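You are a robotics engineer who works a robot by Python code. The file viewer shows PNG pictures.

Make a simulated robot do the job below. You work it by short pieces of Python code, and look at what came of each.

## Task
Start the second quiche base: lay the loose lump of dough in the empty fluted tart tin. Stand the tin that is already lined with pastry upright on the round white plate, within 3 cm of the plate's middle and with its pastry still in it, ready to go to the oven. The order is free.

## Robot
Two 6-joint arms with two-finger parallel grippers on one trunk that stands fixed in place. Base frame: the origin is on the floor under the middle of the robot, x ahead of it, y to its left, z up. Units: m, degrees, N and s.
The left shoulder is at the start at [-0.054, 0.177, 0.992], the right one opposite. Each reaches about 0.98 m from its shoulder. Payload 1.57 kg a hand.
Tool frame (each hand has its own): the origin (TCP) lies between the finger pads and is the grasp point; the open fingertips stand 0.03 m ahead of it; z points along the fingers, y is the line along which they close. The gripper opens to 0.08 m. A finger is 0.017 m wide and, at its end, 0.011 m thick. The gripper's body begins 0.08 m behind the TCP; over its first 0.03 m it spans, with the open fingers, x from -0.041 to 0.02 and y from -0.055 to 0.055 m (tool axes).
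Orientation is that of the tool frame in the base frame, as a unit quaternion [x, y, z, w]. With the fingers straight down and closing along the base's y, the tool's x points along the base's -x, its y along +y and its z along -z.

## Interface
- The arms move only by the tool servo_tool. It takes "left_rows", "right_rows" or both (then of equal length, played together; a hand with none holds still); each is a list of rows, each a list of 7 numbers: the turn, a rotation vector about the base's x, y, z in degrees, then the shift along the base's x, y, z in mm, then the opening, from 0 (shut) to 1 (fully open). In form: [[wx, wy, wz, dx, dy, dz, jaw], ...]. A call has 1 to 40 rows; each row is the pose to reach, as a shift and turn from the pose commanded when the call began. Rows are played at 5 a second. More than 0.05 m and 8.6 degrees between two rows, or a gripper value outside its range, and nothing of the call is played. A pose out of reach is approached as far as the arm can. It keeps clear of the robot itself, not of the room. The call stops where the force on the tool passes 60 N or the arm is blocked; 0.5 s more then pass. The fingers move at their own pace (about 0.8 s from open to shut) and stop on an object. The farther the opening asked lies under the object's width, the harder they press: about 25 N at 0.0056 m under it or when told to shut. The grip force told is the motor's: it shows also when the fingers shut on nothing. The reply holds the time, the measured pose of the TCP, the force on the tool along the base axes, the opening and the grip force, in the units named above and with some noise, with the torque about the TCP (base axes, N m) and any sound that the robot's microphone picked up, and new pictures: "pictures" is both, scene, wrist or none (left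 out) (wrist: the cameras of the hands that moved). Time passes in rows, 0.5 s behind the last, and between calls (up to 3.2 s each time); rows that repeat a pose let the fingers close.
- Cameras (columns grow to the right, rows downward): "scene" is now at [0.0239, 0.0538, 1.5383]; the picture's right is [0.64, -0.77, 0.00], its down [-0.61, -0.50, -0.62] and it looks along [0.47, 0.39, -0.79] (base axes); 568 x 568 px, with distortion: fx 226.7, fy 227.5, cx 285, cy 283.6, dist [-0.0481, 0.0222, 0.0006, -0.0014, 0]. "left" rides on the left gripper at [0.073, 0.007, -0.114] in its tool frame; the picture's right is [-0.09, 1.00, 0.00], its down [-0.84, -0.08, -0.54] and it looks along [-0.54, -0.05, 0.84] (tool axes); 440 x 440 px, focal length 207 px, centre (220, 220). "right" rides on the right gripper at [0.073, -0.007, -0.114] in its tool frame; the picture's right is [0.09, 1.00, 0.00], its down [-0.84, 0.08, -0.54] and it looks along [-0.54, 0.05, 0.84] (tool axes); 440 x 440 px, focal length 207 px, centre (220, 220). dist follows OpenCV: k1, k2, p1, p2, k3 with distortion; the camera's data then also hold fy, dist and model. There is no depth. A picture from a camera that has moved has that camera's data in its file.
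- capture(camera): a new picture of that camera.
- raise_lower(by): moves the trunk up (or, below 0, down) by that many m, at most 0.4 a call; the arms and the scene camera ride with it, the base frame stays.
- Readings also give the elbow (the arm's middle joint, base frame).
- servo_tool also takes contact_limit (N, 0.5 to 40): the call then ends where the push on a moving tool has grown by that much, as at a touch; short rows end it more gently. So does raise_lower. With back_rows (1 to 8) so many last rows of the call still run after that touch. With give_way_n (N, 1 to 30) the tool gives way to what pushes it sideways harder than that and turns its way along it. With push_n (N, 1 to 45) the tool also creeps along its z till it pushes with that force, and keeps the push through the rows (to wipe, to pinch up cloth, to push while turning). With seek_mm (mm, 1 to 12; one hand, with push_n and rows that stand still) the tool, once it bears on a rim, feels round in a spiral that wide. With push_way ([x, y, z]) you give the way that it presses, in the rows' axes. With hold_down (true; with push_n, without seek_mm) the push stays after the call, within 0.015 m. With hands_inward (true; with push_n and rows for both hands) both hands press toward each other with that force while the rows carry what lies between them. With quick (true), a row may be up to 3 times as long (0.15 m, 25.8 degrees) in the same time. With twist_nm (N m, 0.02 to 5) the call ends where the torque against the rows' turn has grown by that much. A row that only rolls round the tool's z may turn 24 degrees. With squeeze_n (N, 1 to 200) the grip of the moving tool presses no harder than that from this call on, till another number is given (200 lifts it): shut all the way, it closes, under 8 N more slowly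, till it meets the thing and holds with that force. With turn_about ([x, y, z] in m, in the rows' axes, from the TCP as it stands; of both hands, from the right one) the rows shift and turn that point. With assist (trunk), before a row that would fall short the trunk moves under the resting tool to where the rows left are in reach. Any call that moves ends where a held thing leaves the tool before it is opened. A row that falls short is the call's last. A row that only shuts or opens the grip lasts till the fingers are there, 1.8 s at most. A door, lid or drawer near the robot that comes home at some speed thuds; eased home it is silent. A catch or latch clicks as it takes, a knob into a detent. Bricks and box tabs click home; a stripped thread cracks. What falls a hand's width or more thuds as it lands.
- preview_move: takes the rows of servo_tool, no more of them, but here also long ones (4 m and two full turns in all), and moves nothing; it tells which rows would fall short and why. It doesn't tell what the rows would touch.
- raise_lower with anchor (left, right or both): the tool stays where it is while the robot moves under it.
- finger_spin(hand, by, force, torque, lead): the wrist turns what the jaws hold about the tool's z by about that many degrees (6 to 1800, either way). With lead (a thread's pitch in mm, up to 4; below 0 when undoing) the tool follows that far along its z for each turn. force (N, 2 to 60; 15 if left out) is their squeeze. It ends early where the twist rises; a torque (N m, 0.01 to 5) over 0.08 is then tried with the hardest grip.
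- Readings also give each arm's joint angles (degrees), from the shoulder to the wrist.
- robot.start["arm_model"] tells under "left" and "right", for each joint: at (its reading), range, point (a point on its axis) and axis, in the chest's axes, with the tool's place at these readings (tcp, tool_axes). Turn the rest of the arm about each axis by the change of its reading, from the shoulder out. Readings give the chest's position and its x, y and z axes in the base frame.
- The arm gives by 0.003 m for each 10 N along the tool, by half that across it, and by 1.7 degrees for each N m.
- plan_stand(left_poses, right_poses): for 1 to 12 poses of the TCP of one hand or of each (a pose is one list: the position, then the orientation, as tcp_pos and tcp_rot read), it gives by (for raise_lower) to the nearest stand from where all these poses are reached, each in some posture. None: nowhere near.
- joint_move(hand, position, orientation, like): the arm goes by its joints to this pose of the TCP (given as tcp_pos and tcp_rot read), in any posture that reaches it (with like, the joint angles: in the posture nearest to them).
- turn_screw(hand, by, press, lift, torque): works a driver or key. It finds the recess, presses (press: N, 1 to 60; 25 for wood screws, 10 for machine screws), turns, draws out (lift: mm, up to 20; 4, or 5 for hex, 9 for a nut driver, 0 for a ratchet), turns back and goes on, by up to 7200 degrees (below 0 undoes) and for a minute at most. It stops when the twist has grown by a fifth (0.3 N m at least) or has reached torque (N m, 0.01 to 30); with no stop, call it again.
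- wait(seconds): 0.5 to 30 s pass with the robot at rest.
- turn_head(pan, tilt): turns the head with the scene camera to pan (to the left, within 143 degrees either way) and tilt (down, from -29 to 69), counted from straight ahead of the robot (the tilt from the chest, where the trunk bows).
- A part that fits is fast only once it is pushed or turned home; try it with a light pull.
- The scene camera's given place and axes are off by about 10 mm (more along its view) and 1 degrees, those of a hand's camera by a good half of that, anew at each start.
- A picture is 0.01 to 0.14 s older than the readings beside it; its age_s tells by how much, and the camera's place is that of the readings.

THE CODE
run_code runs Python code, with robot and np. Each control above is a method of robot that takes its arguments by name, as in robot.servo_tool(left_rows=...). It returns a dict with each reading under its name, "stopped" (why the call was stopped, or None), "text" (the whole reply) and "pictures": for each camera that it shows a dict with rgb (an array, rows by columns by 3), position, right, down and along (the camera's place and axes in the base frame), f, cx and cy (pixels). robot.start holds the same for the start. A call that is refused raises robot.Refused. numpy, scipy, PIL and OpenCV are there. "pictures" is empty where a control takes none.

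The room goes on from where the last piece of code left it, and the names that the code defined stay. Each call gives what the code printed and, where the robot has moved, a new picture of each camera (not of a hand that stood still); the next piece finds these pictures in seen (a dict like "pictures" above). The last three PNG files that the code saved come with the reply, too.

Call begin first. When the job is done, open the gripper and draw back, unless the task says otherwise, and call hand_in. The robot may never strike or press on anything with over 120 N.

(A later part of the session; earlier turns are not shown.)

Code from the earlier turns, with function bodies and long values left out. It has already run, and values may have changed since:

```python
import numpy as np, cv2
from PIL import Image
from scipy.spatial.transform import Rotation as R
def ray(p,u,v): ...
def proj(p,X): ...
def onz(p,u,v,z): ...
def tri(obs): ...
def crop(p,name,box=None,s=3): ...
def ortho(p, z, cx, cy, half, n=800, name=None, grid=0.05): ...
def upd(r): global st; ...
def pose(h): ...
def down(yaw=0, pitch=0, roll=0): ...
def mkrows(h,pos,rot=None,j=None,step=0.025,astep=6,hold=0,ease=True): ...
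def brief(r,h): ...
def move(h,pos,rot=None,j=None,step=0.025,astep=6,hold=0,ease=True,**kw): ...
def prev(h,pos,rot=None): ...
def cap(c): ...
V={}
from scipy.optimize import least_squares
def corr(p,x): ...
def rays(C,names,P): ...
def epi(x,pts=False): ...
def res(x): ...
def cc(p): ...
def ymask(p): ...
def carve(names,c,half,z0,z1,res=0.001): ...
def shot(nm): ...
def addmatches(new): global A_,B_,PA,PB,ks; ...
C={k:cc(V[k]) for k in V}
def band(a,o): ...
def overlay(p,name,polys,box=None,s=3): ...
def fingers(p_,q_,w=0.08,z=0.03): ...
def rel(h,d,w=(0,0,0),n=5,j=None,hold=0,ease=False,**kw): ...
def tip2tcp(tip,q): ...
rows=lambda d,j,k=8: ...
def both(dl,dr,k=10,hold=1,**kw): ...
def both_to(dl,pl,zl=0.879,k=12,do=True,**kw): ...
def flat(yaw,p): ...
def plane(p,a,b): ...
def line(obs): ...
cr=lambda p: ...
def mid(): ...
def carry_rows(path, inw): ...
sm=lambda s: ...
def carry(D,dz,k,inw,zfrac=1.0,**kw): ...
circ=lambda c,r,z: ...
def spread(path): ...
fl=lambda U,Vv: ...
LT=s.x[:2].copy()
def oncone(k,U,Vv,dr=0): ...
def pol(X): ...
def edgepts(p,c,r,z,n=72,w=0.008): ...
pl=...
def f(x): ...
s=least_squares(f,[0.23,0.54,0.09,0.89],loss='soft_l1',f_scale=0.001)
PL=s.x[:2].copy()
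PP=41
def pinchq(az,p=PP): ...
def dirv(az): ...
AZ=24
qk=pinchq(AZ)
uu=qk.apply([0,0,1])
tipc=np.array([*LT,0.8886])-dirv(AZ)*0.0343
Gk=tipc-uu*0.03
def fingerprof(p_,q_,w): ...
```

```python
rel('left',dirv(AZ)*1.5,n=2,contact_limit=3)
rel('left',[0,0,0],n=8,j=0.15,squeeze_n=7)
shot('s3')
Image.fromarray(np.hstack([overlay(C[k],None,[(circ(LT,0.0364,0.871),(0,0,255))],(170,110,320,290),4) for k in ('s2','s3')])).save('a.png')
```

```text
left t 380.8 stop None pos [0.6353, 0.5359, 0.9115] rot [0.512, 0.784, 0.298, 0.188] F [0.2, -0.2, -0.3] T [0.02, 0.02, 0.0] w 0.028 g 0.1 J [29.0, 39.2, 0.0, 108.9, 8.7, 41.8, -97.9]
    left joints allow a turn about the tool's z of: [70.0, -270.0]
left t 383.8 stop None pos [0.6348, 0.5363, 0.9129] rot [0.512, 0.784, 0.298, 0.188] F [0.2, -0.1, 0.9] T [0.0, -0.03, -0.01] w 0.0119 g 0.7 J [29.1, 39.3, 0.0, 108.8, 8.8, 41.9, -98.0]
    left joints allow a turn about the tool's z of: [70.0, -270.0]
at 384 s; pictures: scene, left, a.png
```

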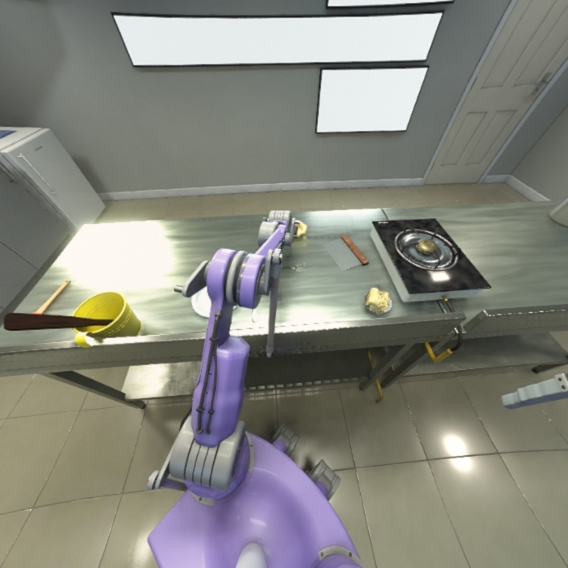

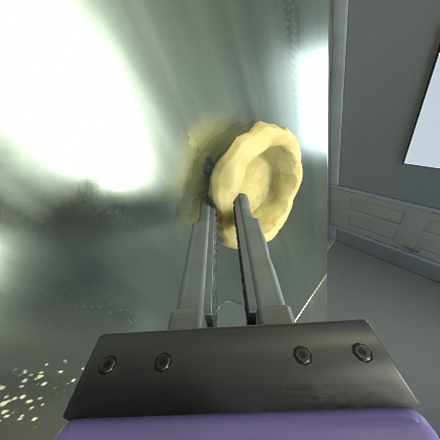

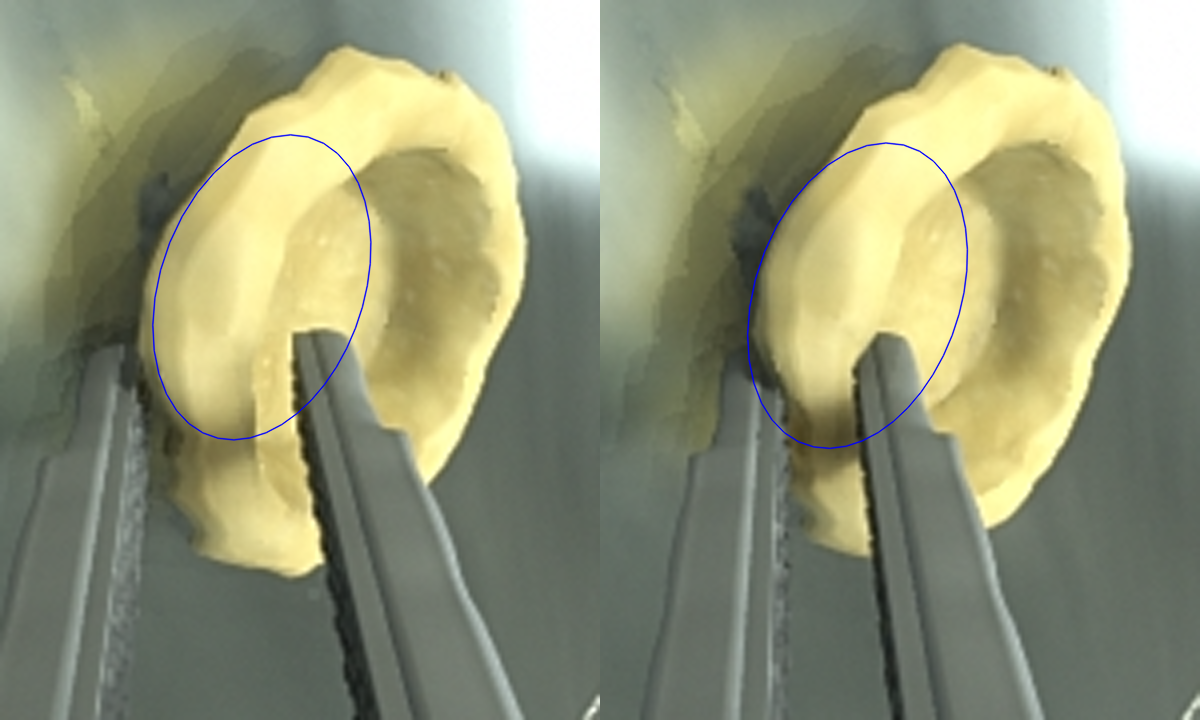

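```python
rel('left',[0,0,0],n=5,j=0.35)
shot('s4')
Image.fromarray(np.hstack([overlay(C[k],None,[],(185,110,310,270),5)[:, :] for k in ('s2','s3','s4')])).resize((1500,640)).save('a.png')
```

```text
left t 385.2 stop None pos [0.6356, 0.5358, 0.9123] rot [0.512, 0.784, 0.298, 0.188] F [0.5, 0.3, 0.5] T [0.03, -0.01, 0.03] w 0.0287 g 0.1 J [29.1, 39.3, 0.0, 108.9, 8.8, 41.9, -98.0]
    left joints allow a turn about the tool's z of: [70.0, -270.0]
at 385 s; pictures: scene, left, a.png
```

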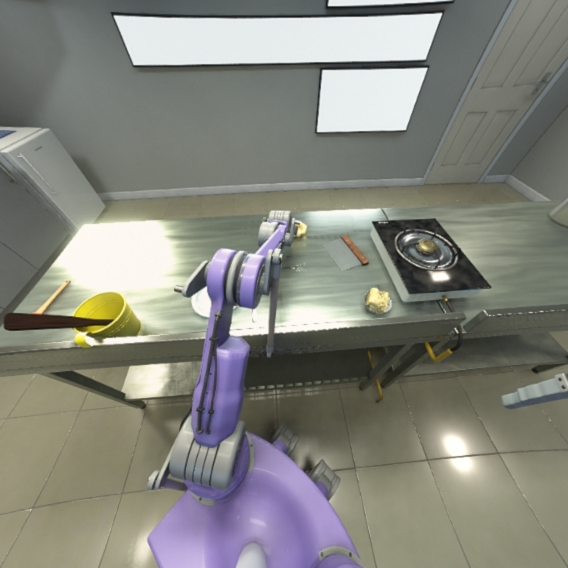

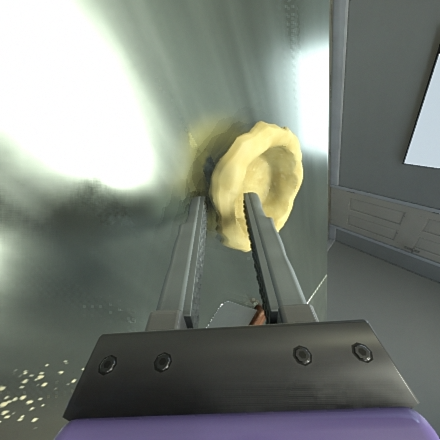

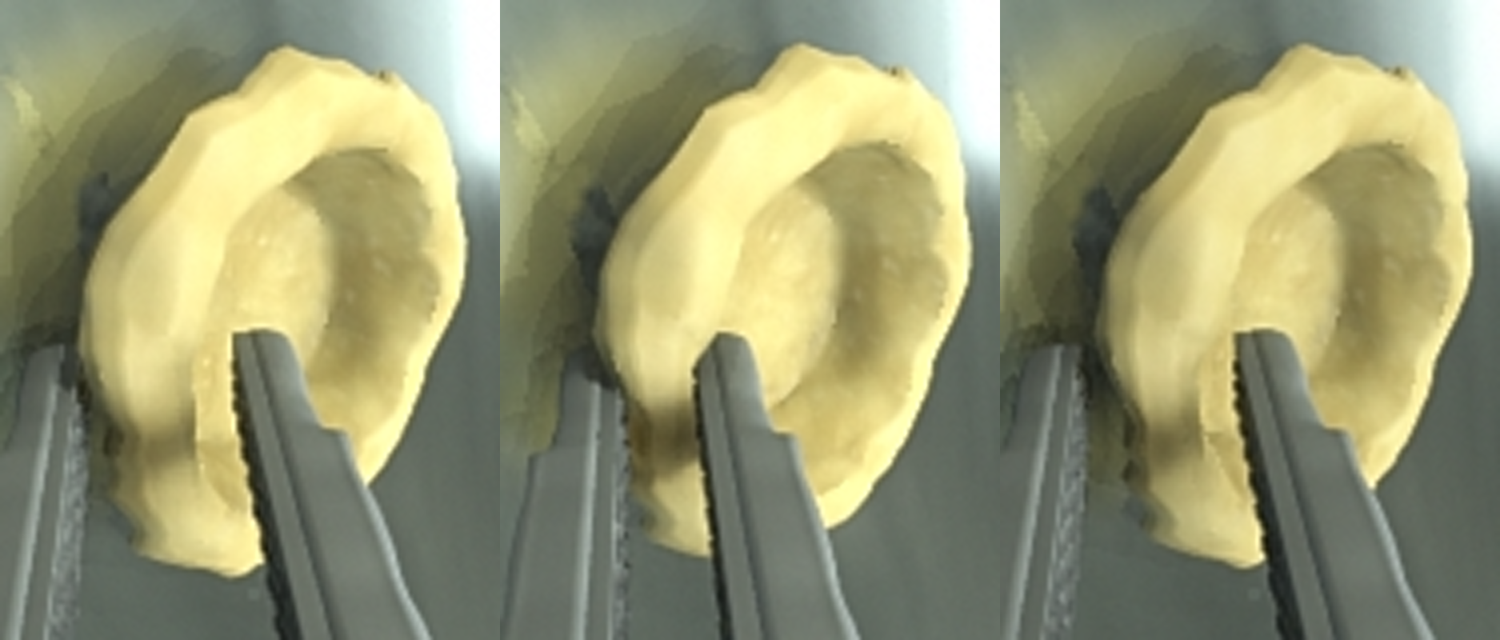

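```python
rel('left',-uu*45,n=12,ease=True)
move('left',[0.60,0.51,0.99],None)
move('left',[0.63,0.47,0.97],down(72,35))
move('left',[0.652,0.458,0.935],down(72,45),step=0.015)
move('left',[0.652,0.458,0.908],down(72,47),step=0.008,hold=2);shot('t0')
move('left',[0.62,0.48,0.95],down(50,42),step=0.02)
move('left',[0.59,0.51,0.935],down(27,45),step=0.015)
move('left',[0.59,0.51,0.908],down(27,47),step=0.008,hold=2);shot('t1')
move('left',[0.60,0.51,0.99],down(27,35),step=0.02)
move('left',[0.65,0.535,1.0],down(27,30),hold=2);shot('t2')
for k,f in (('t0','a.png'),('t1','b.png')):
    im=overlay(C[k],None,[],(150,150,310,260),6);Image.fromarray(im[::-1,::-1]).save(f)
Image.fromarray(np.hstack([ortho(C[k],0.902,LT[0],LT[1],0.07,560,grid=0.02) for k in ('l1','t2')])).save('c.png')
def chk(tgp,q):
    print(robot.plan_stand(left_poses=[[*tgp,*q.as_quat()]])['text'],'|',robot.preview_move(left_rows=mkrows('left',tgp,q))['text'][:200])
for az in (60,72,80): chk(np.array([*LT,0.892])-dirv(az)*0.036,flat(az,65))
for az in (125,135,145): chk(np.array([*PL,0.897])-dirv(az)*0.036,flat(az,65))
```

```text
left t 387.8 stop None pos [0.6074, 0.5246, 0.945] rot [0.512, 0.784, 0.298, 0.188] F [0.5, -1.0, 0.5] T [0.0, 0.03, 0.03] w 0.0287 g 0.1 J [29.5, 32.2, 0.0, 108.0, 9.3, 42.0, -98.7]
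    left joints allow a turn about the tool's z of: [70.0, -270.0]
left t 388.8 stop None pos [0.6007, 0.5085, 0.9911] rot [0.512, 0.784, 0.298, 0.188] F [0.5, -1.2, -1.1] T [0.04, 0.0, 0.01] w 0.0287 g 0.0 J [28.9, 27.0, 0.0, 102.6, 8.6, 41.9, -97.8]
    left joints allow a turn about the tool's z of: [70.0, -270.0]
left t 395.9 stop None pos [0.6305, 0.4713, 0.9688] rot [-0.561, 0.77, 0.178, 0.246] F [0.1, 0.0, 0.5] T [-0.01, 0.01, 0.04] w 0.0287 g 0.0 J [15.7, 40.8, 0.0, 92.5, -29.9, 64.5, 65.9]
    left joints allow a turn about the tool's z of: [230.0, -100.0]
left t 397.2 stop None pos [0.6491, 0.4576, 0.9347] rot [-0.543, 0.749, 0.225, 0.307] F [0.2, 0.8, -0.1] T [-0.01, 0.0, 0.0] w 0.0287 g 0.0 J [11.9, 44.0, 0.0, 100.1, -41.4, 63.6, 73.5]
    left joints allow a turn about the tool's z of: [240.0, -90.0]
left t 398.9 stop None pos [0.6551, 0.4578, 0.9095] rot [-0.541, 0.741, 0.235, 0.323] F [0.7, -0.5, 0.6] T [-0.01, 0.0, 0.0] w 0.0287 g 0.0 J [11.3, 46.3, 0.0, 104.1, -44.0, 63.3, 75.3]
    left joints allow a turn about the tool's z of: [240.0, -90.0]
left t 400.4 stop None pos [0.62, 0.4792, 0.9508] rot [-0.394, 0.846, 0.149, 0.328] F [-0.4, 0.5, -0.4] T [-0.01, -0.01, 0.01] w 0.0287 g 0.0 J [19.0, 32.2, 0.0, 106.2, -24.6, 47.6, 43.0]
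    left joints allow a turn about the tool's z of: [210.0, -130.0]
left t 401.9 stop None pos [0.5908, 0.5124, 0.9332] rot [-0.215, 0.899, 0.091, 0.37] F [-1.1, -0.2, 0.4] T [-0.04, -0.01, 0.0] w 0.0287 g 0.1 J [28.4, 29.2, 0.0, 114.6, 5.5, 38.0, -2.6]
    left joints allow a turn about the tool's z of: [170.0, -170.0]
left t 403.6 stop None pos [0.5884, 0.5074, 0.9091] rot [-0.214, 0.892, 0.095, 0.387] F [-0.6, 0.2, -0.5] T [0.02, 0.01, 0.01] w 0.0287 g 0.0 J [28.0, 30.8, 0.0, 120.0, 5.0, 35.8, -1.9]
    left joints allow a turn about the tool's z of: [170.0, -170.0]
left t 405.3 stop None pos [0.6002, 0.5104, 0.9884] rot [-0.224, 0.927, 0.068, 0.294] F [0.5, -0.5, 0.0] T [0.0, 0.01, -0.01] w 0.0287 g 0.1 J [28.5, 29.3, 0.0, 98.7, 5.5, 47.8, -2.3]
    left joints allow a turn about the tool's z of: [170.0, -170.0]
left t 406.6 stop None pos [0.6509, 0.5371, 1.001] rot [-0.223, 0.94, 0.06, 0.251] F [0.0, -0.5, -0.4] T [-0.01, 0.0, -0.03] w 0.0287 g 0.0 J [28.5, 43.5, 0.0, 83.9, 5.2, 53.0, -2.7]
    left joints allow a turn about the tool's z of: [170.0, -170.0]
by: 0.0 | every row is in reach
by: 0.0 | every row is in reach
by: 0.0 | every row is in reach
by: 0.0 | every row is in reach
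by: 0.0 | every row is in reach
by: 0.0 | every row is in reach
at 407 s; pictures: scene, left, a.png, b.png, c.png
```

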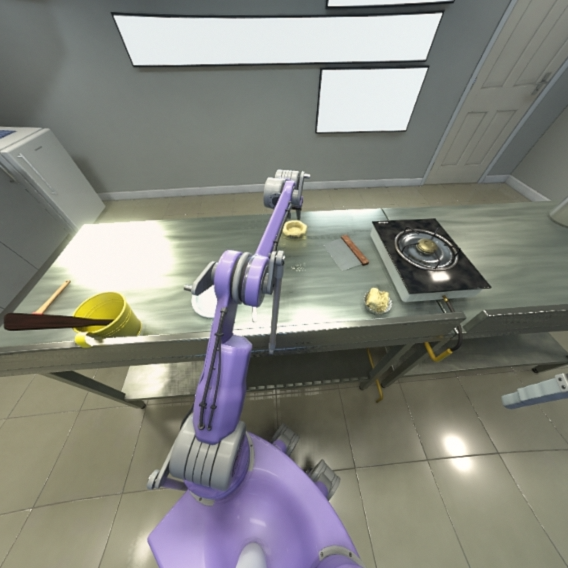

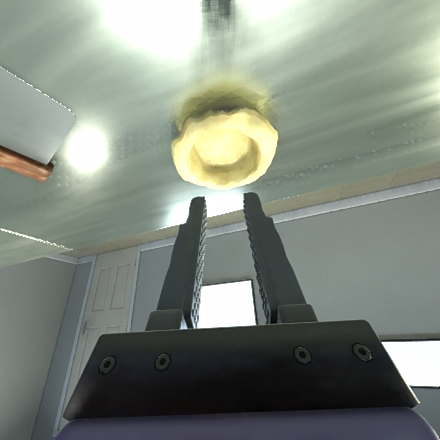

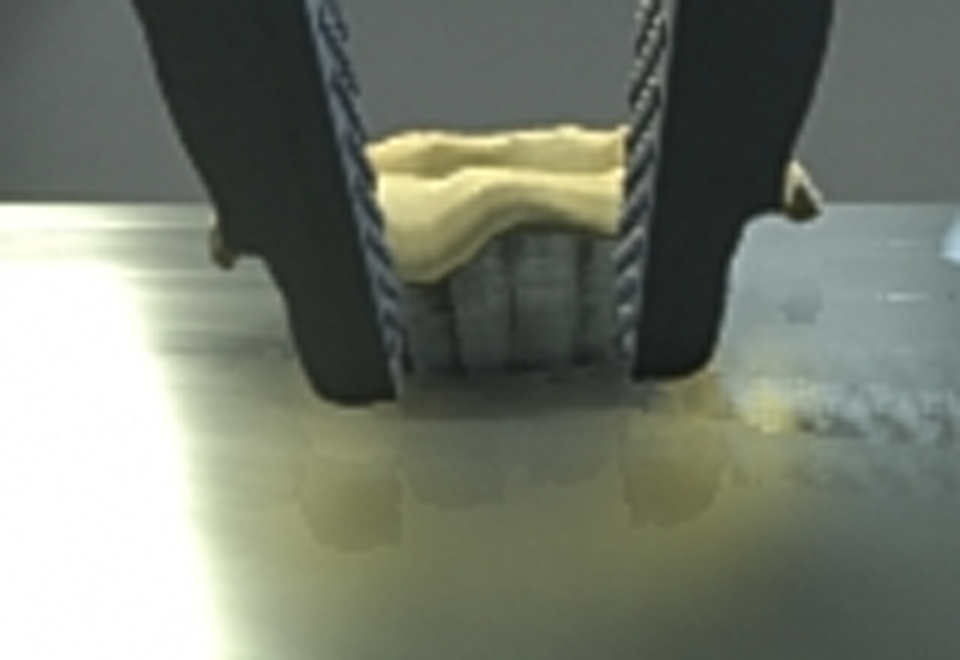

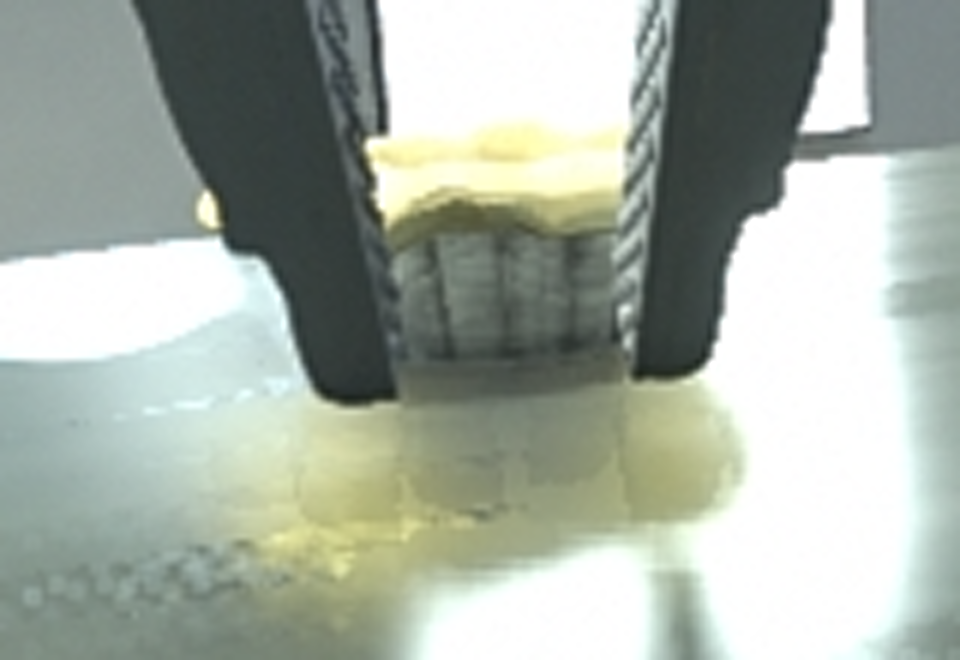

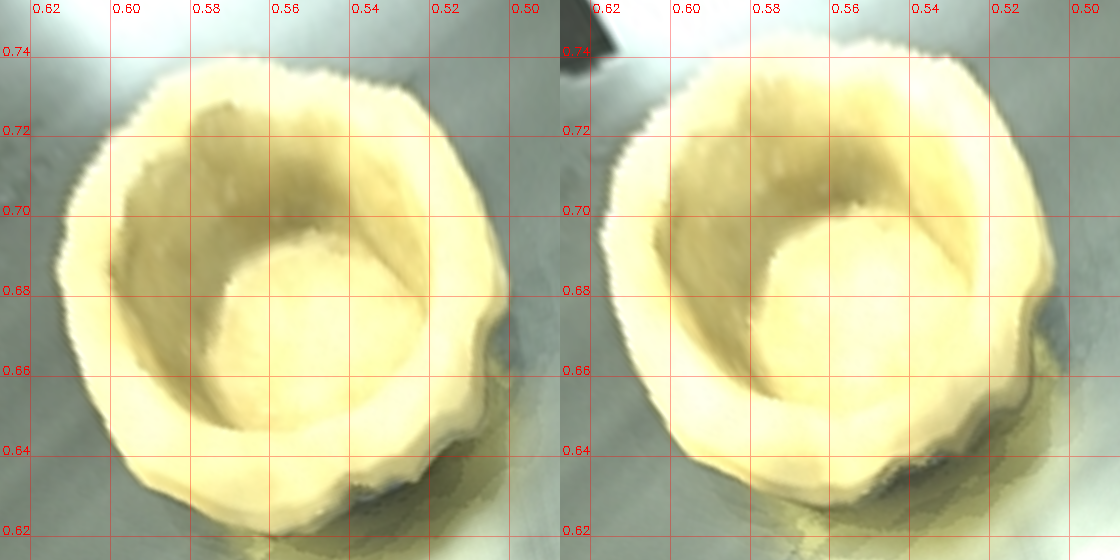

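```python
move('left',[0.60,0.51,0.98],down(27,38),step=0.02,j=1.0)
move('left',[0.595,0.513,0.935],down(27,45),step=0.015)
move('left',[0.595,0.513,0.908],down(27,47),step=0.008,hold=2);shot('t1')
move('left',[0.62,0.48,0.95],down(50,42),step=0.02)
move('left',[0.659,0.462,0.935],down(72,45),step=0.015)
move('left',[0.659,0.462,0.908],down(72,47),step=0.008,hold=2);shot('t0')
for k,f in (('t0','a.png'),('t1','b.png')):
    im=overlay(C[k],None,[(circ([0.6905,0.561],0.0364,0.871),(0,0,255)),(circ([0.6905,0.561],0.0454,0.899),(255,0,0))],(150,150,310,260),6);Image.fromarray(im[::-1,::-1]).save(f)
```

```text
left t 408.1 stop None pos [0.5986, 0.5077, 0.9808] rot [-0.221, 0.919, 0.077, 0.316] F [-0.5, -0.2, 0.4] T [0.04, -0.01, 0.01] w 0.0796 g 0.0 J [28.1, 28.2, 0.0, 102.2, 5.0, 44.8, -1.8]
    left joints allow a turn about the tool's z of: [170.0, -170.0]
left t 409.4 stop None pos [0.5962, 0.5138, 0.9352] rot [-0.216, 0.898, 0.089, 0.374] F [0.9, -0.5, 1.0] T [0.04, 0.0, -0.01] w 0.0796 g 0.1 J [28.5, 29.8, 0.0, 114.0, 6.0, 37.7, -2.8]
    left joints allow a turn about the tool's z of: [170.0, -170.0]
left t 411.1 stop None pos [0.5934, 0.513, 0.9062] rot [-0.216, 0.893, 0.093, 0.385] F [1.3, 0.4, 0.3] T [0.0, -0.01, 0.0] w 0.0796 g 0.0 J [28.2, 31.9, 0.0, 119.4, 5.7, 36.1, -2.4]
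    left joints allow a turn about the tool's z of: [170.0, -170.0]
left t 412.6 stop None pos [0.6205, 0.4796, 0.9517] rot [-0.392, 0.847, 0.152, 0.325] F [-0.4, 0.1, -0.7] T [0.0, -0.04, 0.05] w 0.0796 g 0.1 J [18.9, 32.2, 0.0, 106.0, -25.0, 48.0, 43.1]
    left joints allow a turn about the tool's z of: [210.0, -130.0]
left t 414.3 stop None pos [0.6597, 0.4643, 0.9339] rot [-0.543, 0.746, 0.224, 0.313] F [0.3, 0.0, 1.2] T [0.0, 0.02, 0.02] w 0.0796 g 0.0 J [12.2, 45.8, 0.0, 98.9, -41.6, 62.8, 73.7]
    left joints allow a turn about the tool's z of: [240.0, -90.0]
left t 415.9 stop None pos [0.6591, 0.4604, 0.9089] rot [-0.539, 0.743, 0.235, 0.321] F [0.3, 0.7, 0.5] T [0.01, 0.01, 0.0] w 0.0796 g 0.1 J [11.5, 47.3, 0.0, 103.3, -43.8, 63.1, 74.8]
    left joints allow a turn about the tool's z of: [240.0, -90.0]
at 416 s; pictures: scene, left, a.png, b.png
```

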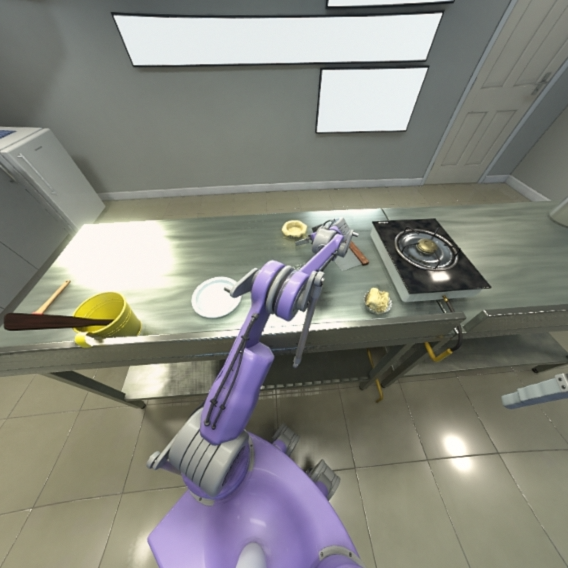

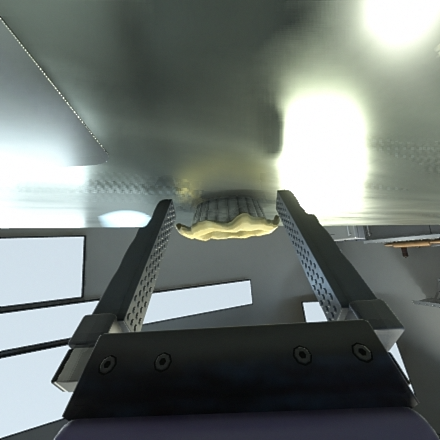

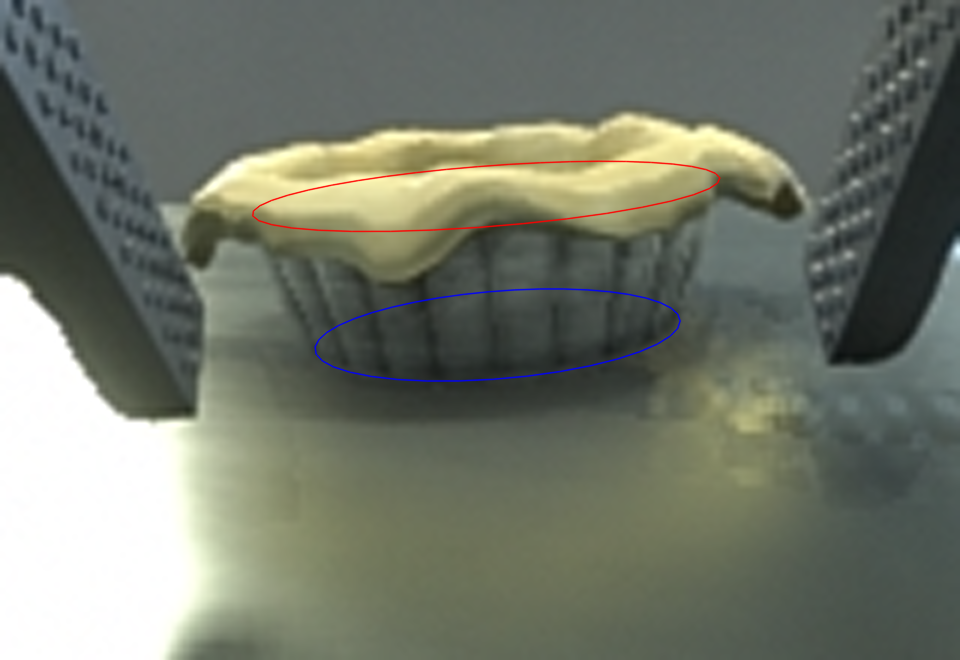

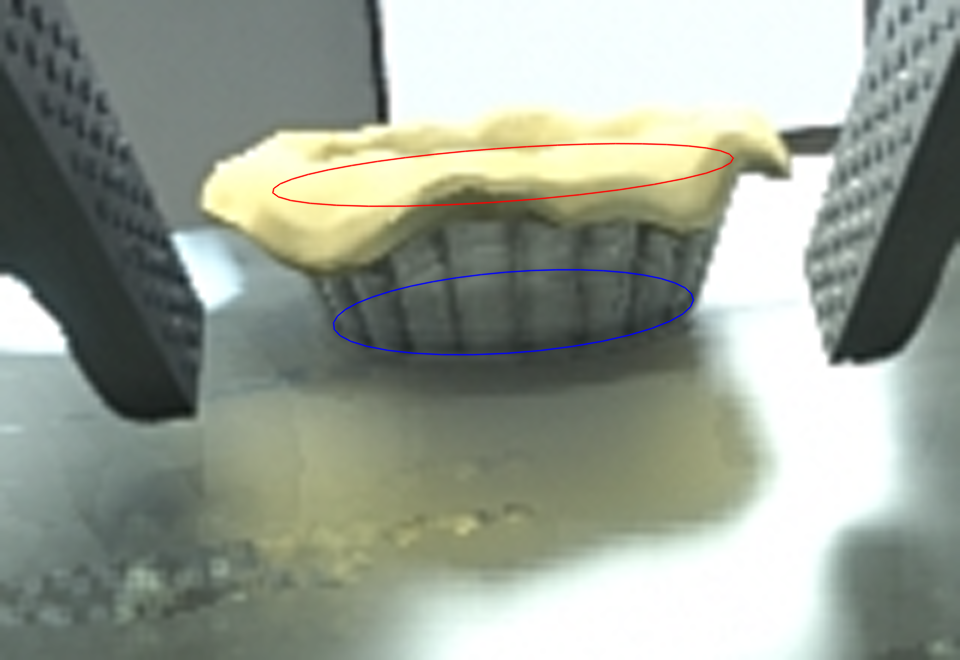

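```python
LT=np.array([0.6892,0.5594]);AZ=72;dv=dirv(AZ);lv=dirv(AZ+90)
move('left',[0.64,0.45,0.99],down(72,35),step=0.02)
move('left',[0.58,0.43,1.03],down(50,10),step=0.02)
move('left',[0.56,0.42,1.03],down(-30,0),astep=8)
move('left',[0.56,0.42,1.03],down(-108,0),astep=8)
qf=flat(AZ,65)
B0=np.array([*LT,0])-dv*0.095
prev('left',B0+[0,0,0.98],qf)
move('left',B0+[0,0,0.98],qf)
move('left',B0+[0,0,0.905],qf,step=0.015,hold=1)
r=move('left',B0+[0,0,0.884],qf,step=0.001,ease=False,contact_limit=3)
shot('u0');crop(cap('scene'),'a.png',(230,180,400,320),5)
```

```text
left t 417.7 stop None pos [0.6393, 0.4492, 0.9898] rot [-0.56, 0.772, 0.176, 0.244] F [-0.2, 0.0, 0.0] T [0.02, -0.01, -0.03] w 0.0796 g 0.1 J [13.8, 40.6, 0.0, 88.7, -30.4, 65.4, 67.5]
    left joints allow a turn about the tool's z of: [240.0, -100.0]
left t 419.9 stop None pos [0.5834, 0.4312, 1.0291] rot [-0.422, 0.902, 0.037, 0.078] F [-0.1, -0.6, -0.3] T [0.02, -0.03, -0.01] w 0.0796 g 0.1 J [21.6, 35.9, 0.0, 79.1, -2.0, 73.8, 29.4]
    left joints allow a turn about the tool's z of: [200.0, -140.0]
left t 423.3 stop None pos [0.5553, 0.4212, 1.0315] rot [0.256, 0.967, 0.001, 0.004] F [-0.6, 0.0, 0.5] T [0.0, 0.0, 0.03] w 0.0796 g 0.1 J [23.4, 37.1, 0.0, 77.5, 3.5, 82.2, -53.4]
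    left joints allow a turn about the tool's z of: [110.0, -220.0]
left t 426.7 stop None pos [0.5622, 0.4185, 1.0294] rot [0.81, 0.587, 0.002, -0.001] F [0.1, 0.3, 0.8] T [0.0, 0.0, 0.01] w 0.0796 g 0.0 J [22.8, 38.5, 0.0, 76.8, 2.9, 82.3, -131.1]
    left joints allow a turn about the tool's z of: [40.0, -300.0]
every row is in reach
left t 430.5 stop None pos [0.661, 0.4682, 0.9797] rot [0.682, 0.495, 0.435, -0.316] F [0.0, 0.2, 0.3] T [-0.03, 0.0, -0.02] w 0.0796 g 0.1 J [9.1, 43.5, 0.0, 104.3, -64.8, 62.0, -94.1]
    left joints allow a turn about the tool's z of: [70.0, -260.0]
left t 432.4 stop None pos [0.6568, 0.4683, 0.9045] rot [0.682, 0.495, 0.435, -0.317] F [-0.4, -0.1, 0.1] T [0.02, -0.04, 0.02] w 0.0796 g 0.0 J [9.1, 49.4, 0.0, 113.6, -64.8, 62.1, -94.1]
    left joints allow a turn about the tool's z of: [70.0, -260.0]
left t 436.3 stop stopped in row 17 (left hand): the force on the tool changed by as much as was asked; the commanded pose now lies on the row's line, as far along as the tool got pos [0.66, 0.4683, 0.8908] rot [0.682, 0.495, 0.435, -0.317] F [-0.4, -0.4, 0.0] T [0.01, 0.03, -0.05] w 0.0796 g 0.0 J [9.0, 51.2, 0.0, 114.6, -64.8, 62.1, -94.1]
    left joints allow a turn about the tool's z of: [70.0, -260.0]
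    stopped in row 17 (left hand): the force on the tool changed by as much as was asked; the commanded pose now lies on the row's line, as far along as the tool got
at 436 s; pictures: scene, left, a.png
```

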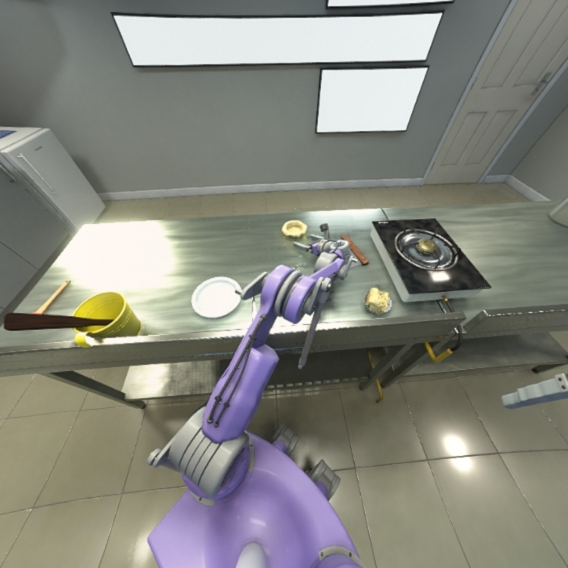

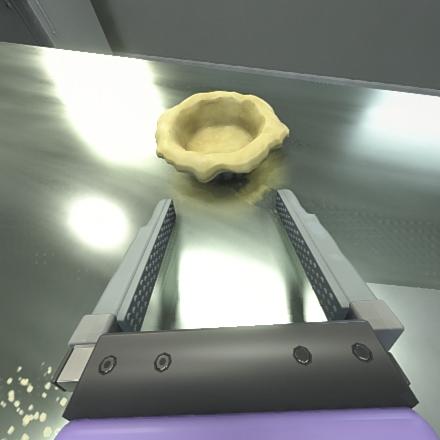

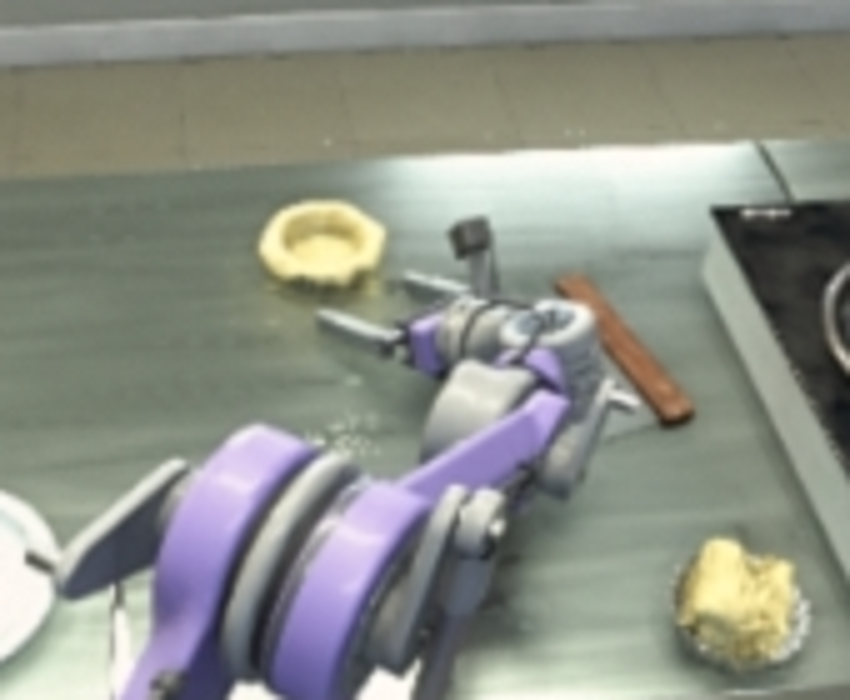

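```python
rel('left',[0,0,1.5],n=1)
zg=0.8920
move('left',np.array([*LT,zg])-dv*0.065,None,step=0.005,ease=False,contact_limit=4,hold=1);shot('u1')
move('left',np.array([*LT,zg])-dv*0.046,None,step=0.003,ease=False,contact_limit=4,hold=1);shot('u2')
Image.fromarray(np.hstack([overlay(C[k],None,[(circ(LT,0.0417,0.8865),(0,0,255))],(140,100,320,260),4) for k in ('u1','u2')])).save('a.png')
```

```text
left t 436.6 stop None pos [0.6606, 0.4709, 0.8911] rot [0.682, 0.495, 0.435, -0.317] F [0.8, 0.3, -0.5] T [0.03, 0.0, 0.01] w 0.0796 g 0.0 J [9.1, 51.2, 0.0, 114.4, -64.8, 62.0, -94.1]
    left joints allow a turn about the tool's z of: [70.0, -260.0]
left t 438.4 stop None pos [0.6704, 0.4965, 0.8935] rot [0.682, 0.495, 0.435, -0.317] F [-1.5, -0.9, 0.8] T [0.01, -0.02, 0.0] w 0.0796 g 0.0 J [11.1, 53.3, 0.0, 111.9, -64.3, 60.2, -95.1]
    left joints allow a turn about the tool's z of: [70.0, -260.0]
left t 440.4 stop None pos [0.6727, 0.5148, 0.8918] rot [0.682, 0.495, 0.435, -0.317] F [0.0, -1.1, -0.8] T [-0.04, 0.0, 0.01] w 0.0796 g 0.4 J [12.8, 54.8, 0.0, 110.5, -63.9, 58.7, -96.0]
    left joints allow a turn about the tool's z of: [70.0, -260.0]
at 440 s; pictures: scene, left, a.png
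```

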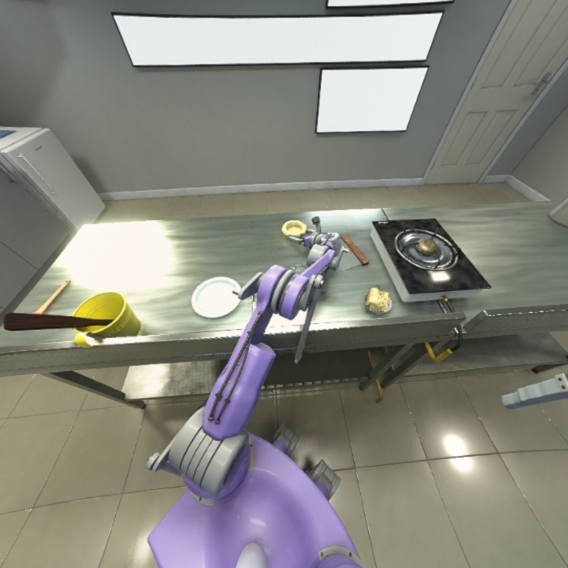

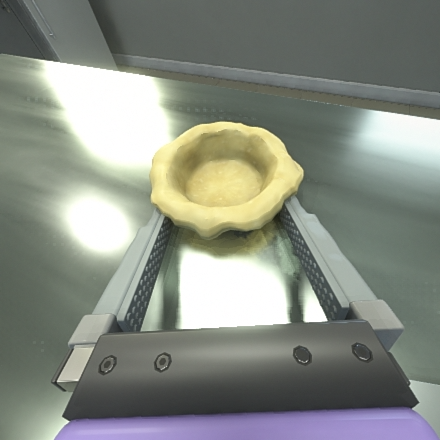

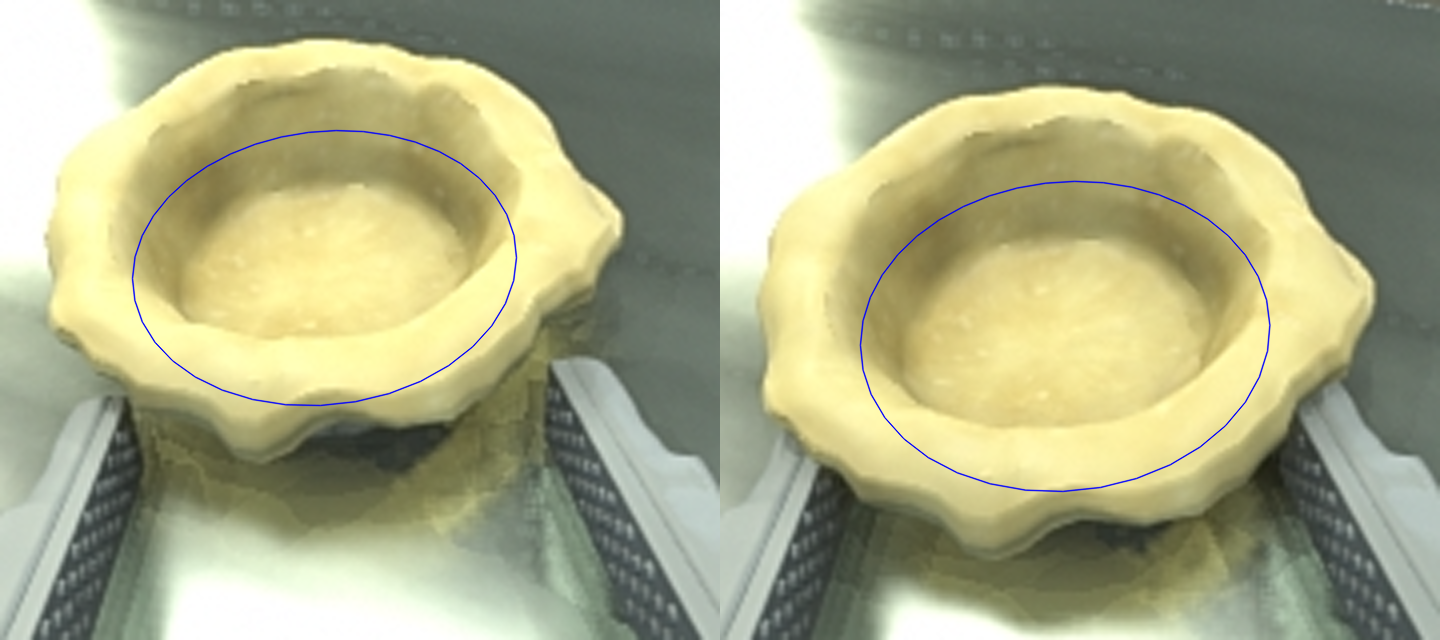

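```python
rel('left',dv*10,n=6,contact_limit=4,hold=1);shot('u3')
Image.fromarray(np.hstack([overlay(C[k],None,[(circ(LT,0.0417,0.8865),(0,0,255))],(140,100,320,260),4) for k in ('u2','u3')])).save('a.png')
Image.fromarray(np.hstack([ortho(C[k],0.904,LT[0],LT[1],0.075,450,grid=0.02) for k in ('u1','u2','u3')])).save('b.png')
print((np.array([*LT,0])-pose('left')[0])@dv,(np.array([*LT,0])-pose('left')[0])@lv)
```

```text
left t 442.0 stop None pos [0.6773, 0.5259, 0.8922] rot [0.682, 0.495, 0.435, -0.316] F [0.9, 0.0, 0.0] T [0.01, -0.03, 0.02] w 0.0797 g 0.2 J [13.6, 55.9, 0.0, 109.5, -63.7, 58.0, -96.4]
    left joints allow a turn about the tool's z of: [70.0, -260.0]
0.0355376955289495 -0.0009655032323516137
at 442 s; pictures: scene, left, a.png, b.png
```

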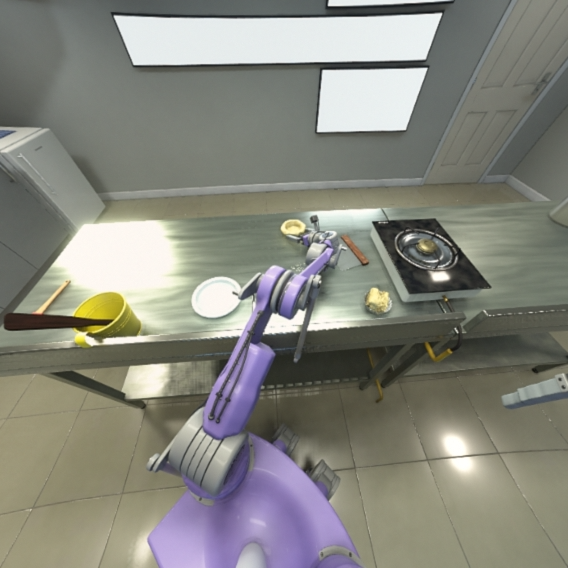

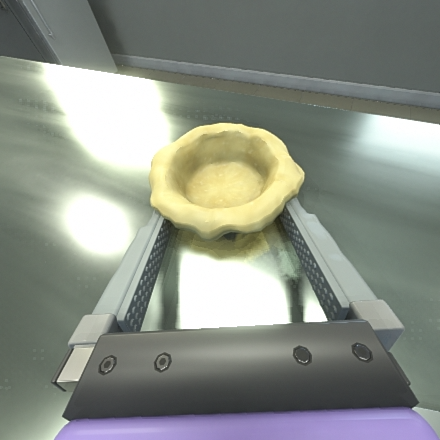

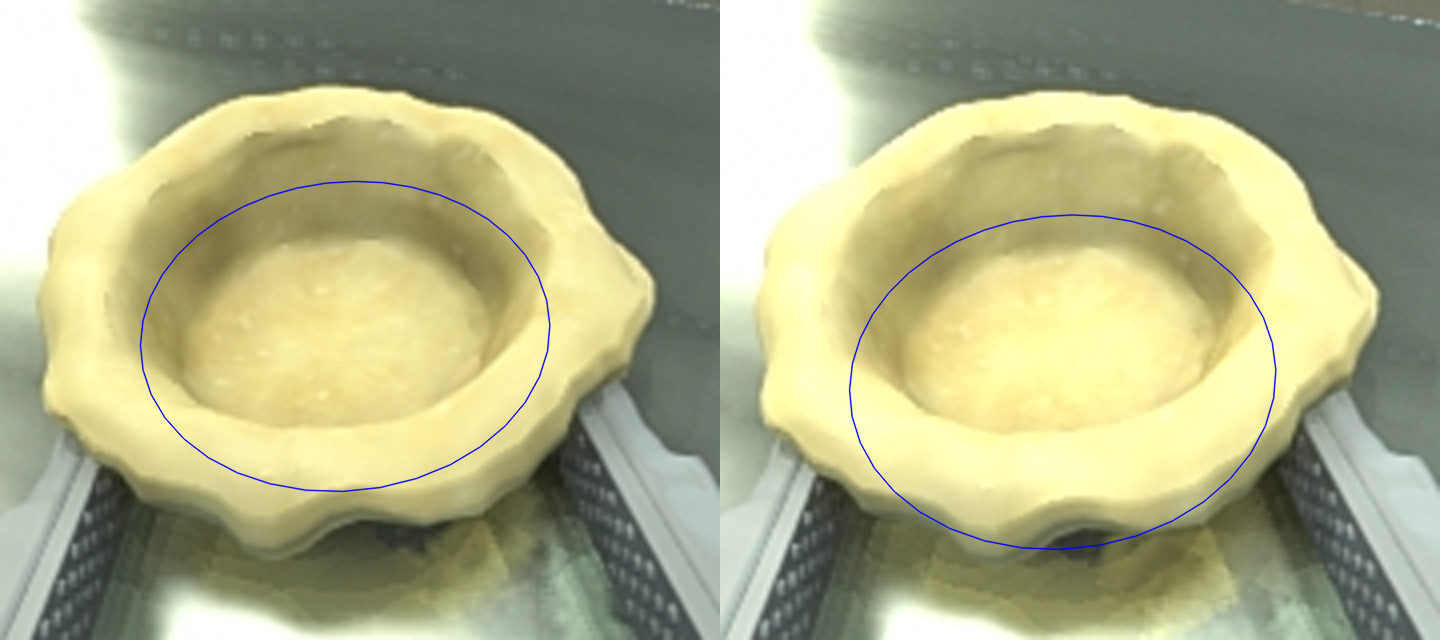

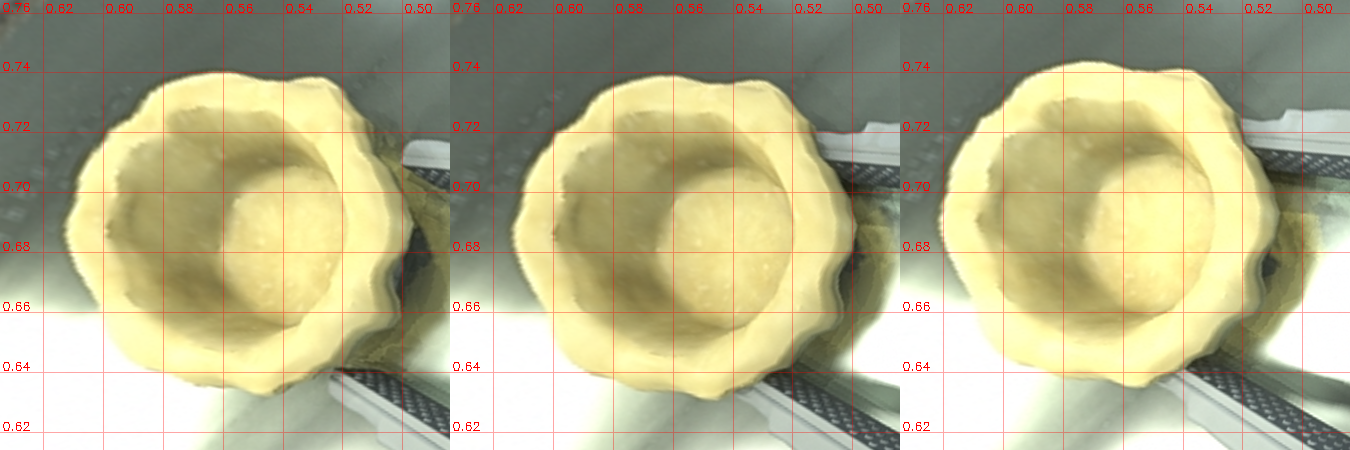

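```python
rel('left',[0,0,0],n=5,j=0.875,squeeze_n=18);shot('u4')
Image.fromarray(np.hstack([overlay(C[k],None,[],(140,100,320,260),4) for k in ('u3','u4')])).save('a.png')
```

```text
left t 443.4 stop None pos [0.6773, 0.5259, 0.8925] rot [0.684, 0.495, 0.432, -0.317] F [1.1, -0.5, -0.2] T [-0.02, 0.02, -0.05] w 0.07 g 0.1 J [13.6, 55.9, 0.0, 109.2, -63.2, 58.1, -96.9]
    left joints allow a turn about the tool's z of: [70.0, -260.0]
at 443 s; pictures: scene, left, a.png
```

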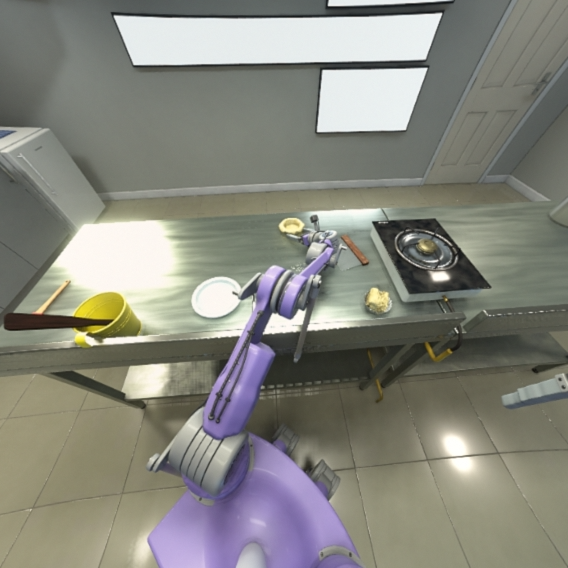

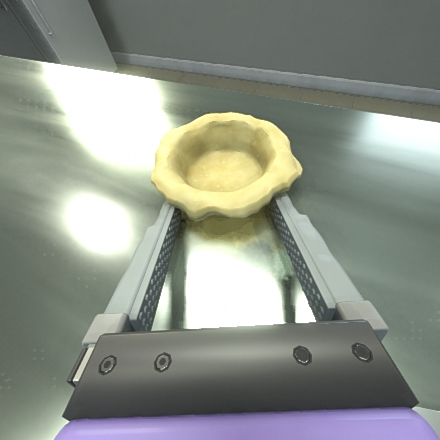

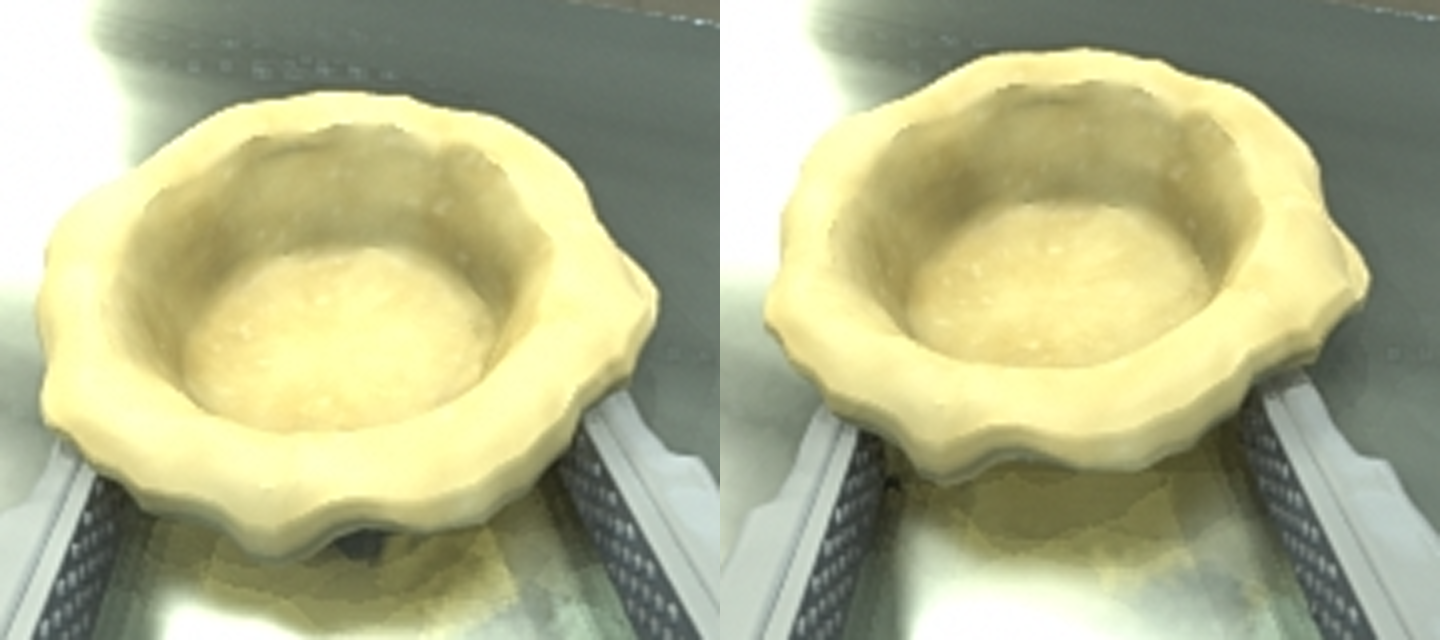

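```python
rel('left',[0,0,0],n=3,j=1.0)
rel('left',-dv*45+[0,0,3],n=8,ease=True)
shot('u5')
rel('left',-dv*20+[0,0,100],n=9,ease=True)
move('left',[0.56,0.42,1.03],down(-108,0))
move('left',[0.50,0.48,1.05],down(-20,0),astep=8)
move('left',[0.24,0.58,1.08],down(110,0),astep=8,hold=2);shot('b0')
move('left',[0.19,0.60,1.12],down(140,0),astep=8,hold=2);shot('b1')
crop(V['b0'],'a.png',None,2);crop(V['b1'],'b.png',None,2)
ortho(C['u5'],0.904,0.695,0.58,0.075,600,'c.png',grid=0.02)
```

```text
left t 444.4 stop None pos [0.6773, 0.5259, 0.8925] rot [0.684, 0.495, 0.432, -0.317] F [-0.7, 0.5, 0.1] T [0.03, 0.0, 0.0] w 0.08 g 0.1 J [13.6, 55.9, 0.0, 109.2, -63.2, 58.1, -96.9]
    left joints allow a turn about the tool's z of: [70.0, -260.0]
left t 446.3 stop None pos [0.6625, 0.4837, 0.8938] rot [0.684, 0.496, 0.431, -0.316] F [0.6, 0.3, -0.3] T [0.02, 0.04, -0.02] w 0.08 g 0.0 J [10.3, 51.6, 0.0, 113.3, -64.1, 61.1, -95.2]
    left joints allow a turn about the tool's z of: [70.0, -260.0]
left t 448.4 stop None pos [0.6555, 0.4641, 0.9934] rot [0.684, 0.496, 0.431, -0.317] F [0.5, -1.1, 0.0] T [0.0, 0.05, -0.01] w 0.08 g 0.1 J [8.9, 41.5, 0.0, 102.8, -64.3, 62.3, -94.5]
    left joints allow a turn about the tool's z of: [70.0, -260.0]
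left t 452.1 stop None pos [0.5621, 0.4199, 1.0304] rot [0.81, 0.587, 0.005, 0.001] F [0.4, 0.2, 0.3] T [0.03, -0.01, -0.02] w 0.08 g 0.1 J [23.0, 38.1, 0.0, 76.8, 3.1, 82.1, -131.2]
    left joints allow a turn about the tool's z of: [40.0, -300.0]
left t 455.7 stop None pos [0.5003, 0.4804, 1.0506] rot [0.173, 0.985, -0.002, 0.003] F [0.5, -0.9, -0.1] T [-0.02, 0.02, 0.02] w 0.08 g 0.0 J [31.0, 31.7, 0.0, 78.8, 4.6, 82.9, -51.1]
    left joints allow a turn about the tool's z of: [120.0, -220.0]
left t 461.2 stop None pos [0.2384, 0.5802, 1.0791] rot [0.82, -0.572, 0.002, 0.0] F [-0.8, 0.1, 0.7] T [-0.01, 0.0, 0.0] w 0.08 g 0.1 J [58.7, 9.2, 0.0, 89.0, 7.2, 85.7, 51.3]
    left joints allow a turn about the tool's z of: [220.0, -120.0]
left t 462.9 stop None pos [0.1911, 0.6003, 1.1215] rot [0.94, -0.34, 0.001, 0.0] F [0.8, 0.4, 0.0] T [0.0, 0.01, 0.03] w 0.08 g 0.0 J [65.4, 8.5, 0.0, 82.7, 7.5, 86.6, 74.5]
    left joints allow a turn about the tool's z of: [240.0, -90.0]
at 463 s; pictures: scene, left, a.png, b.png, c.png
```

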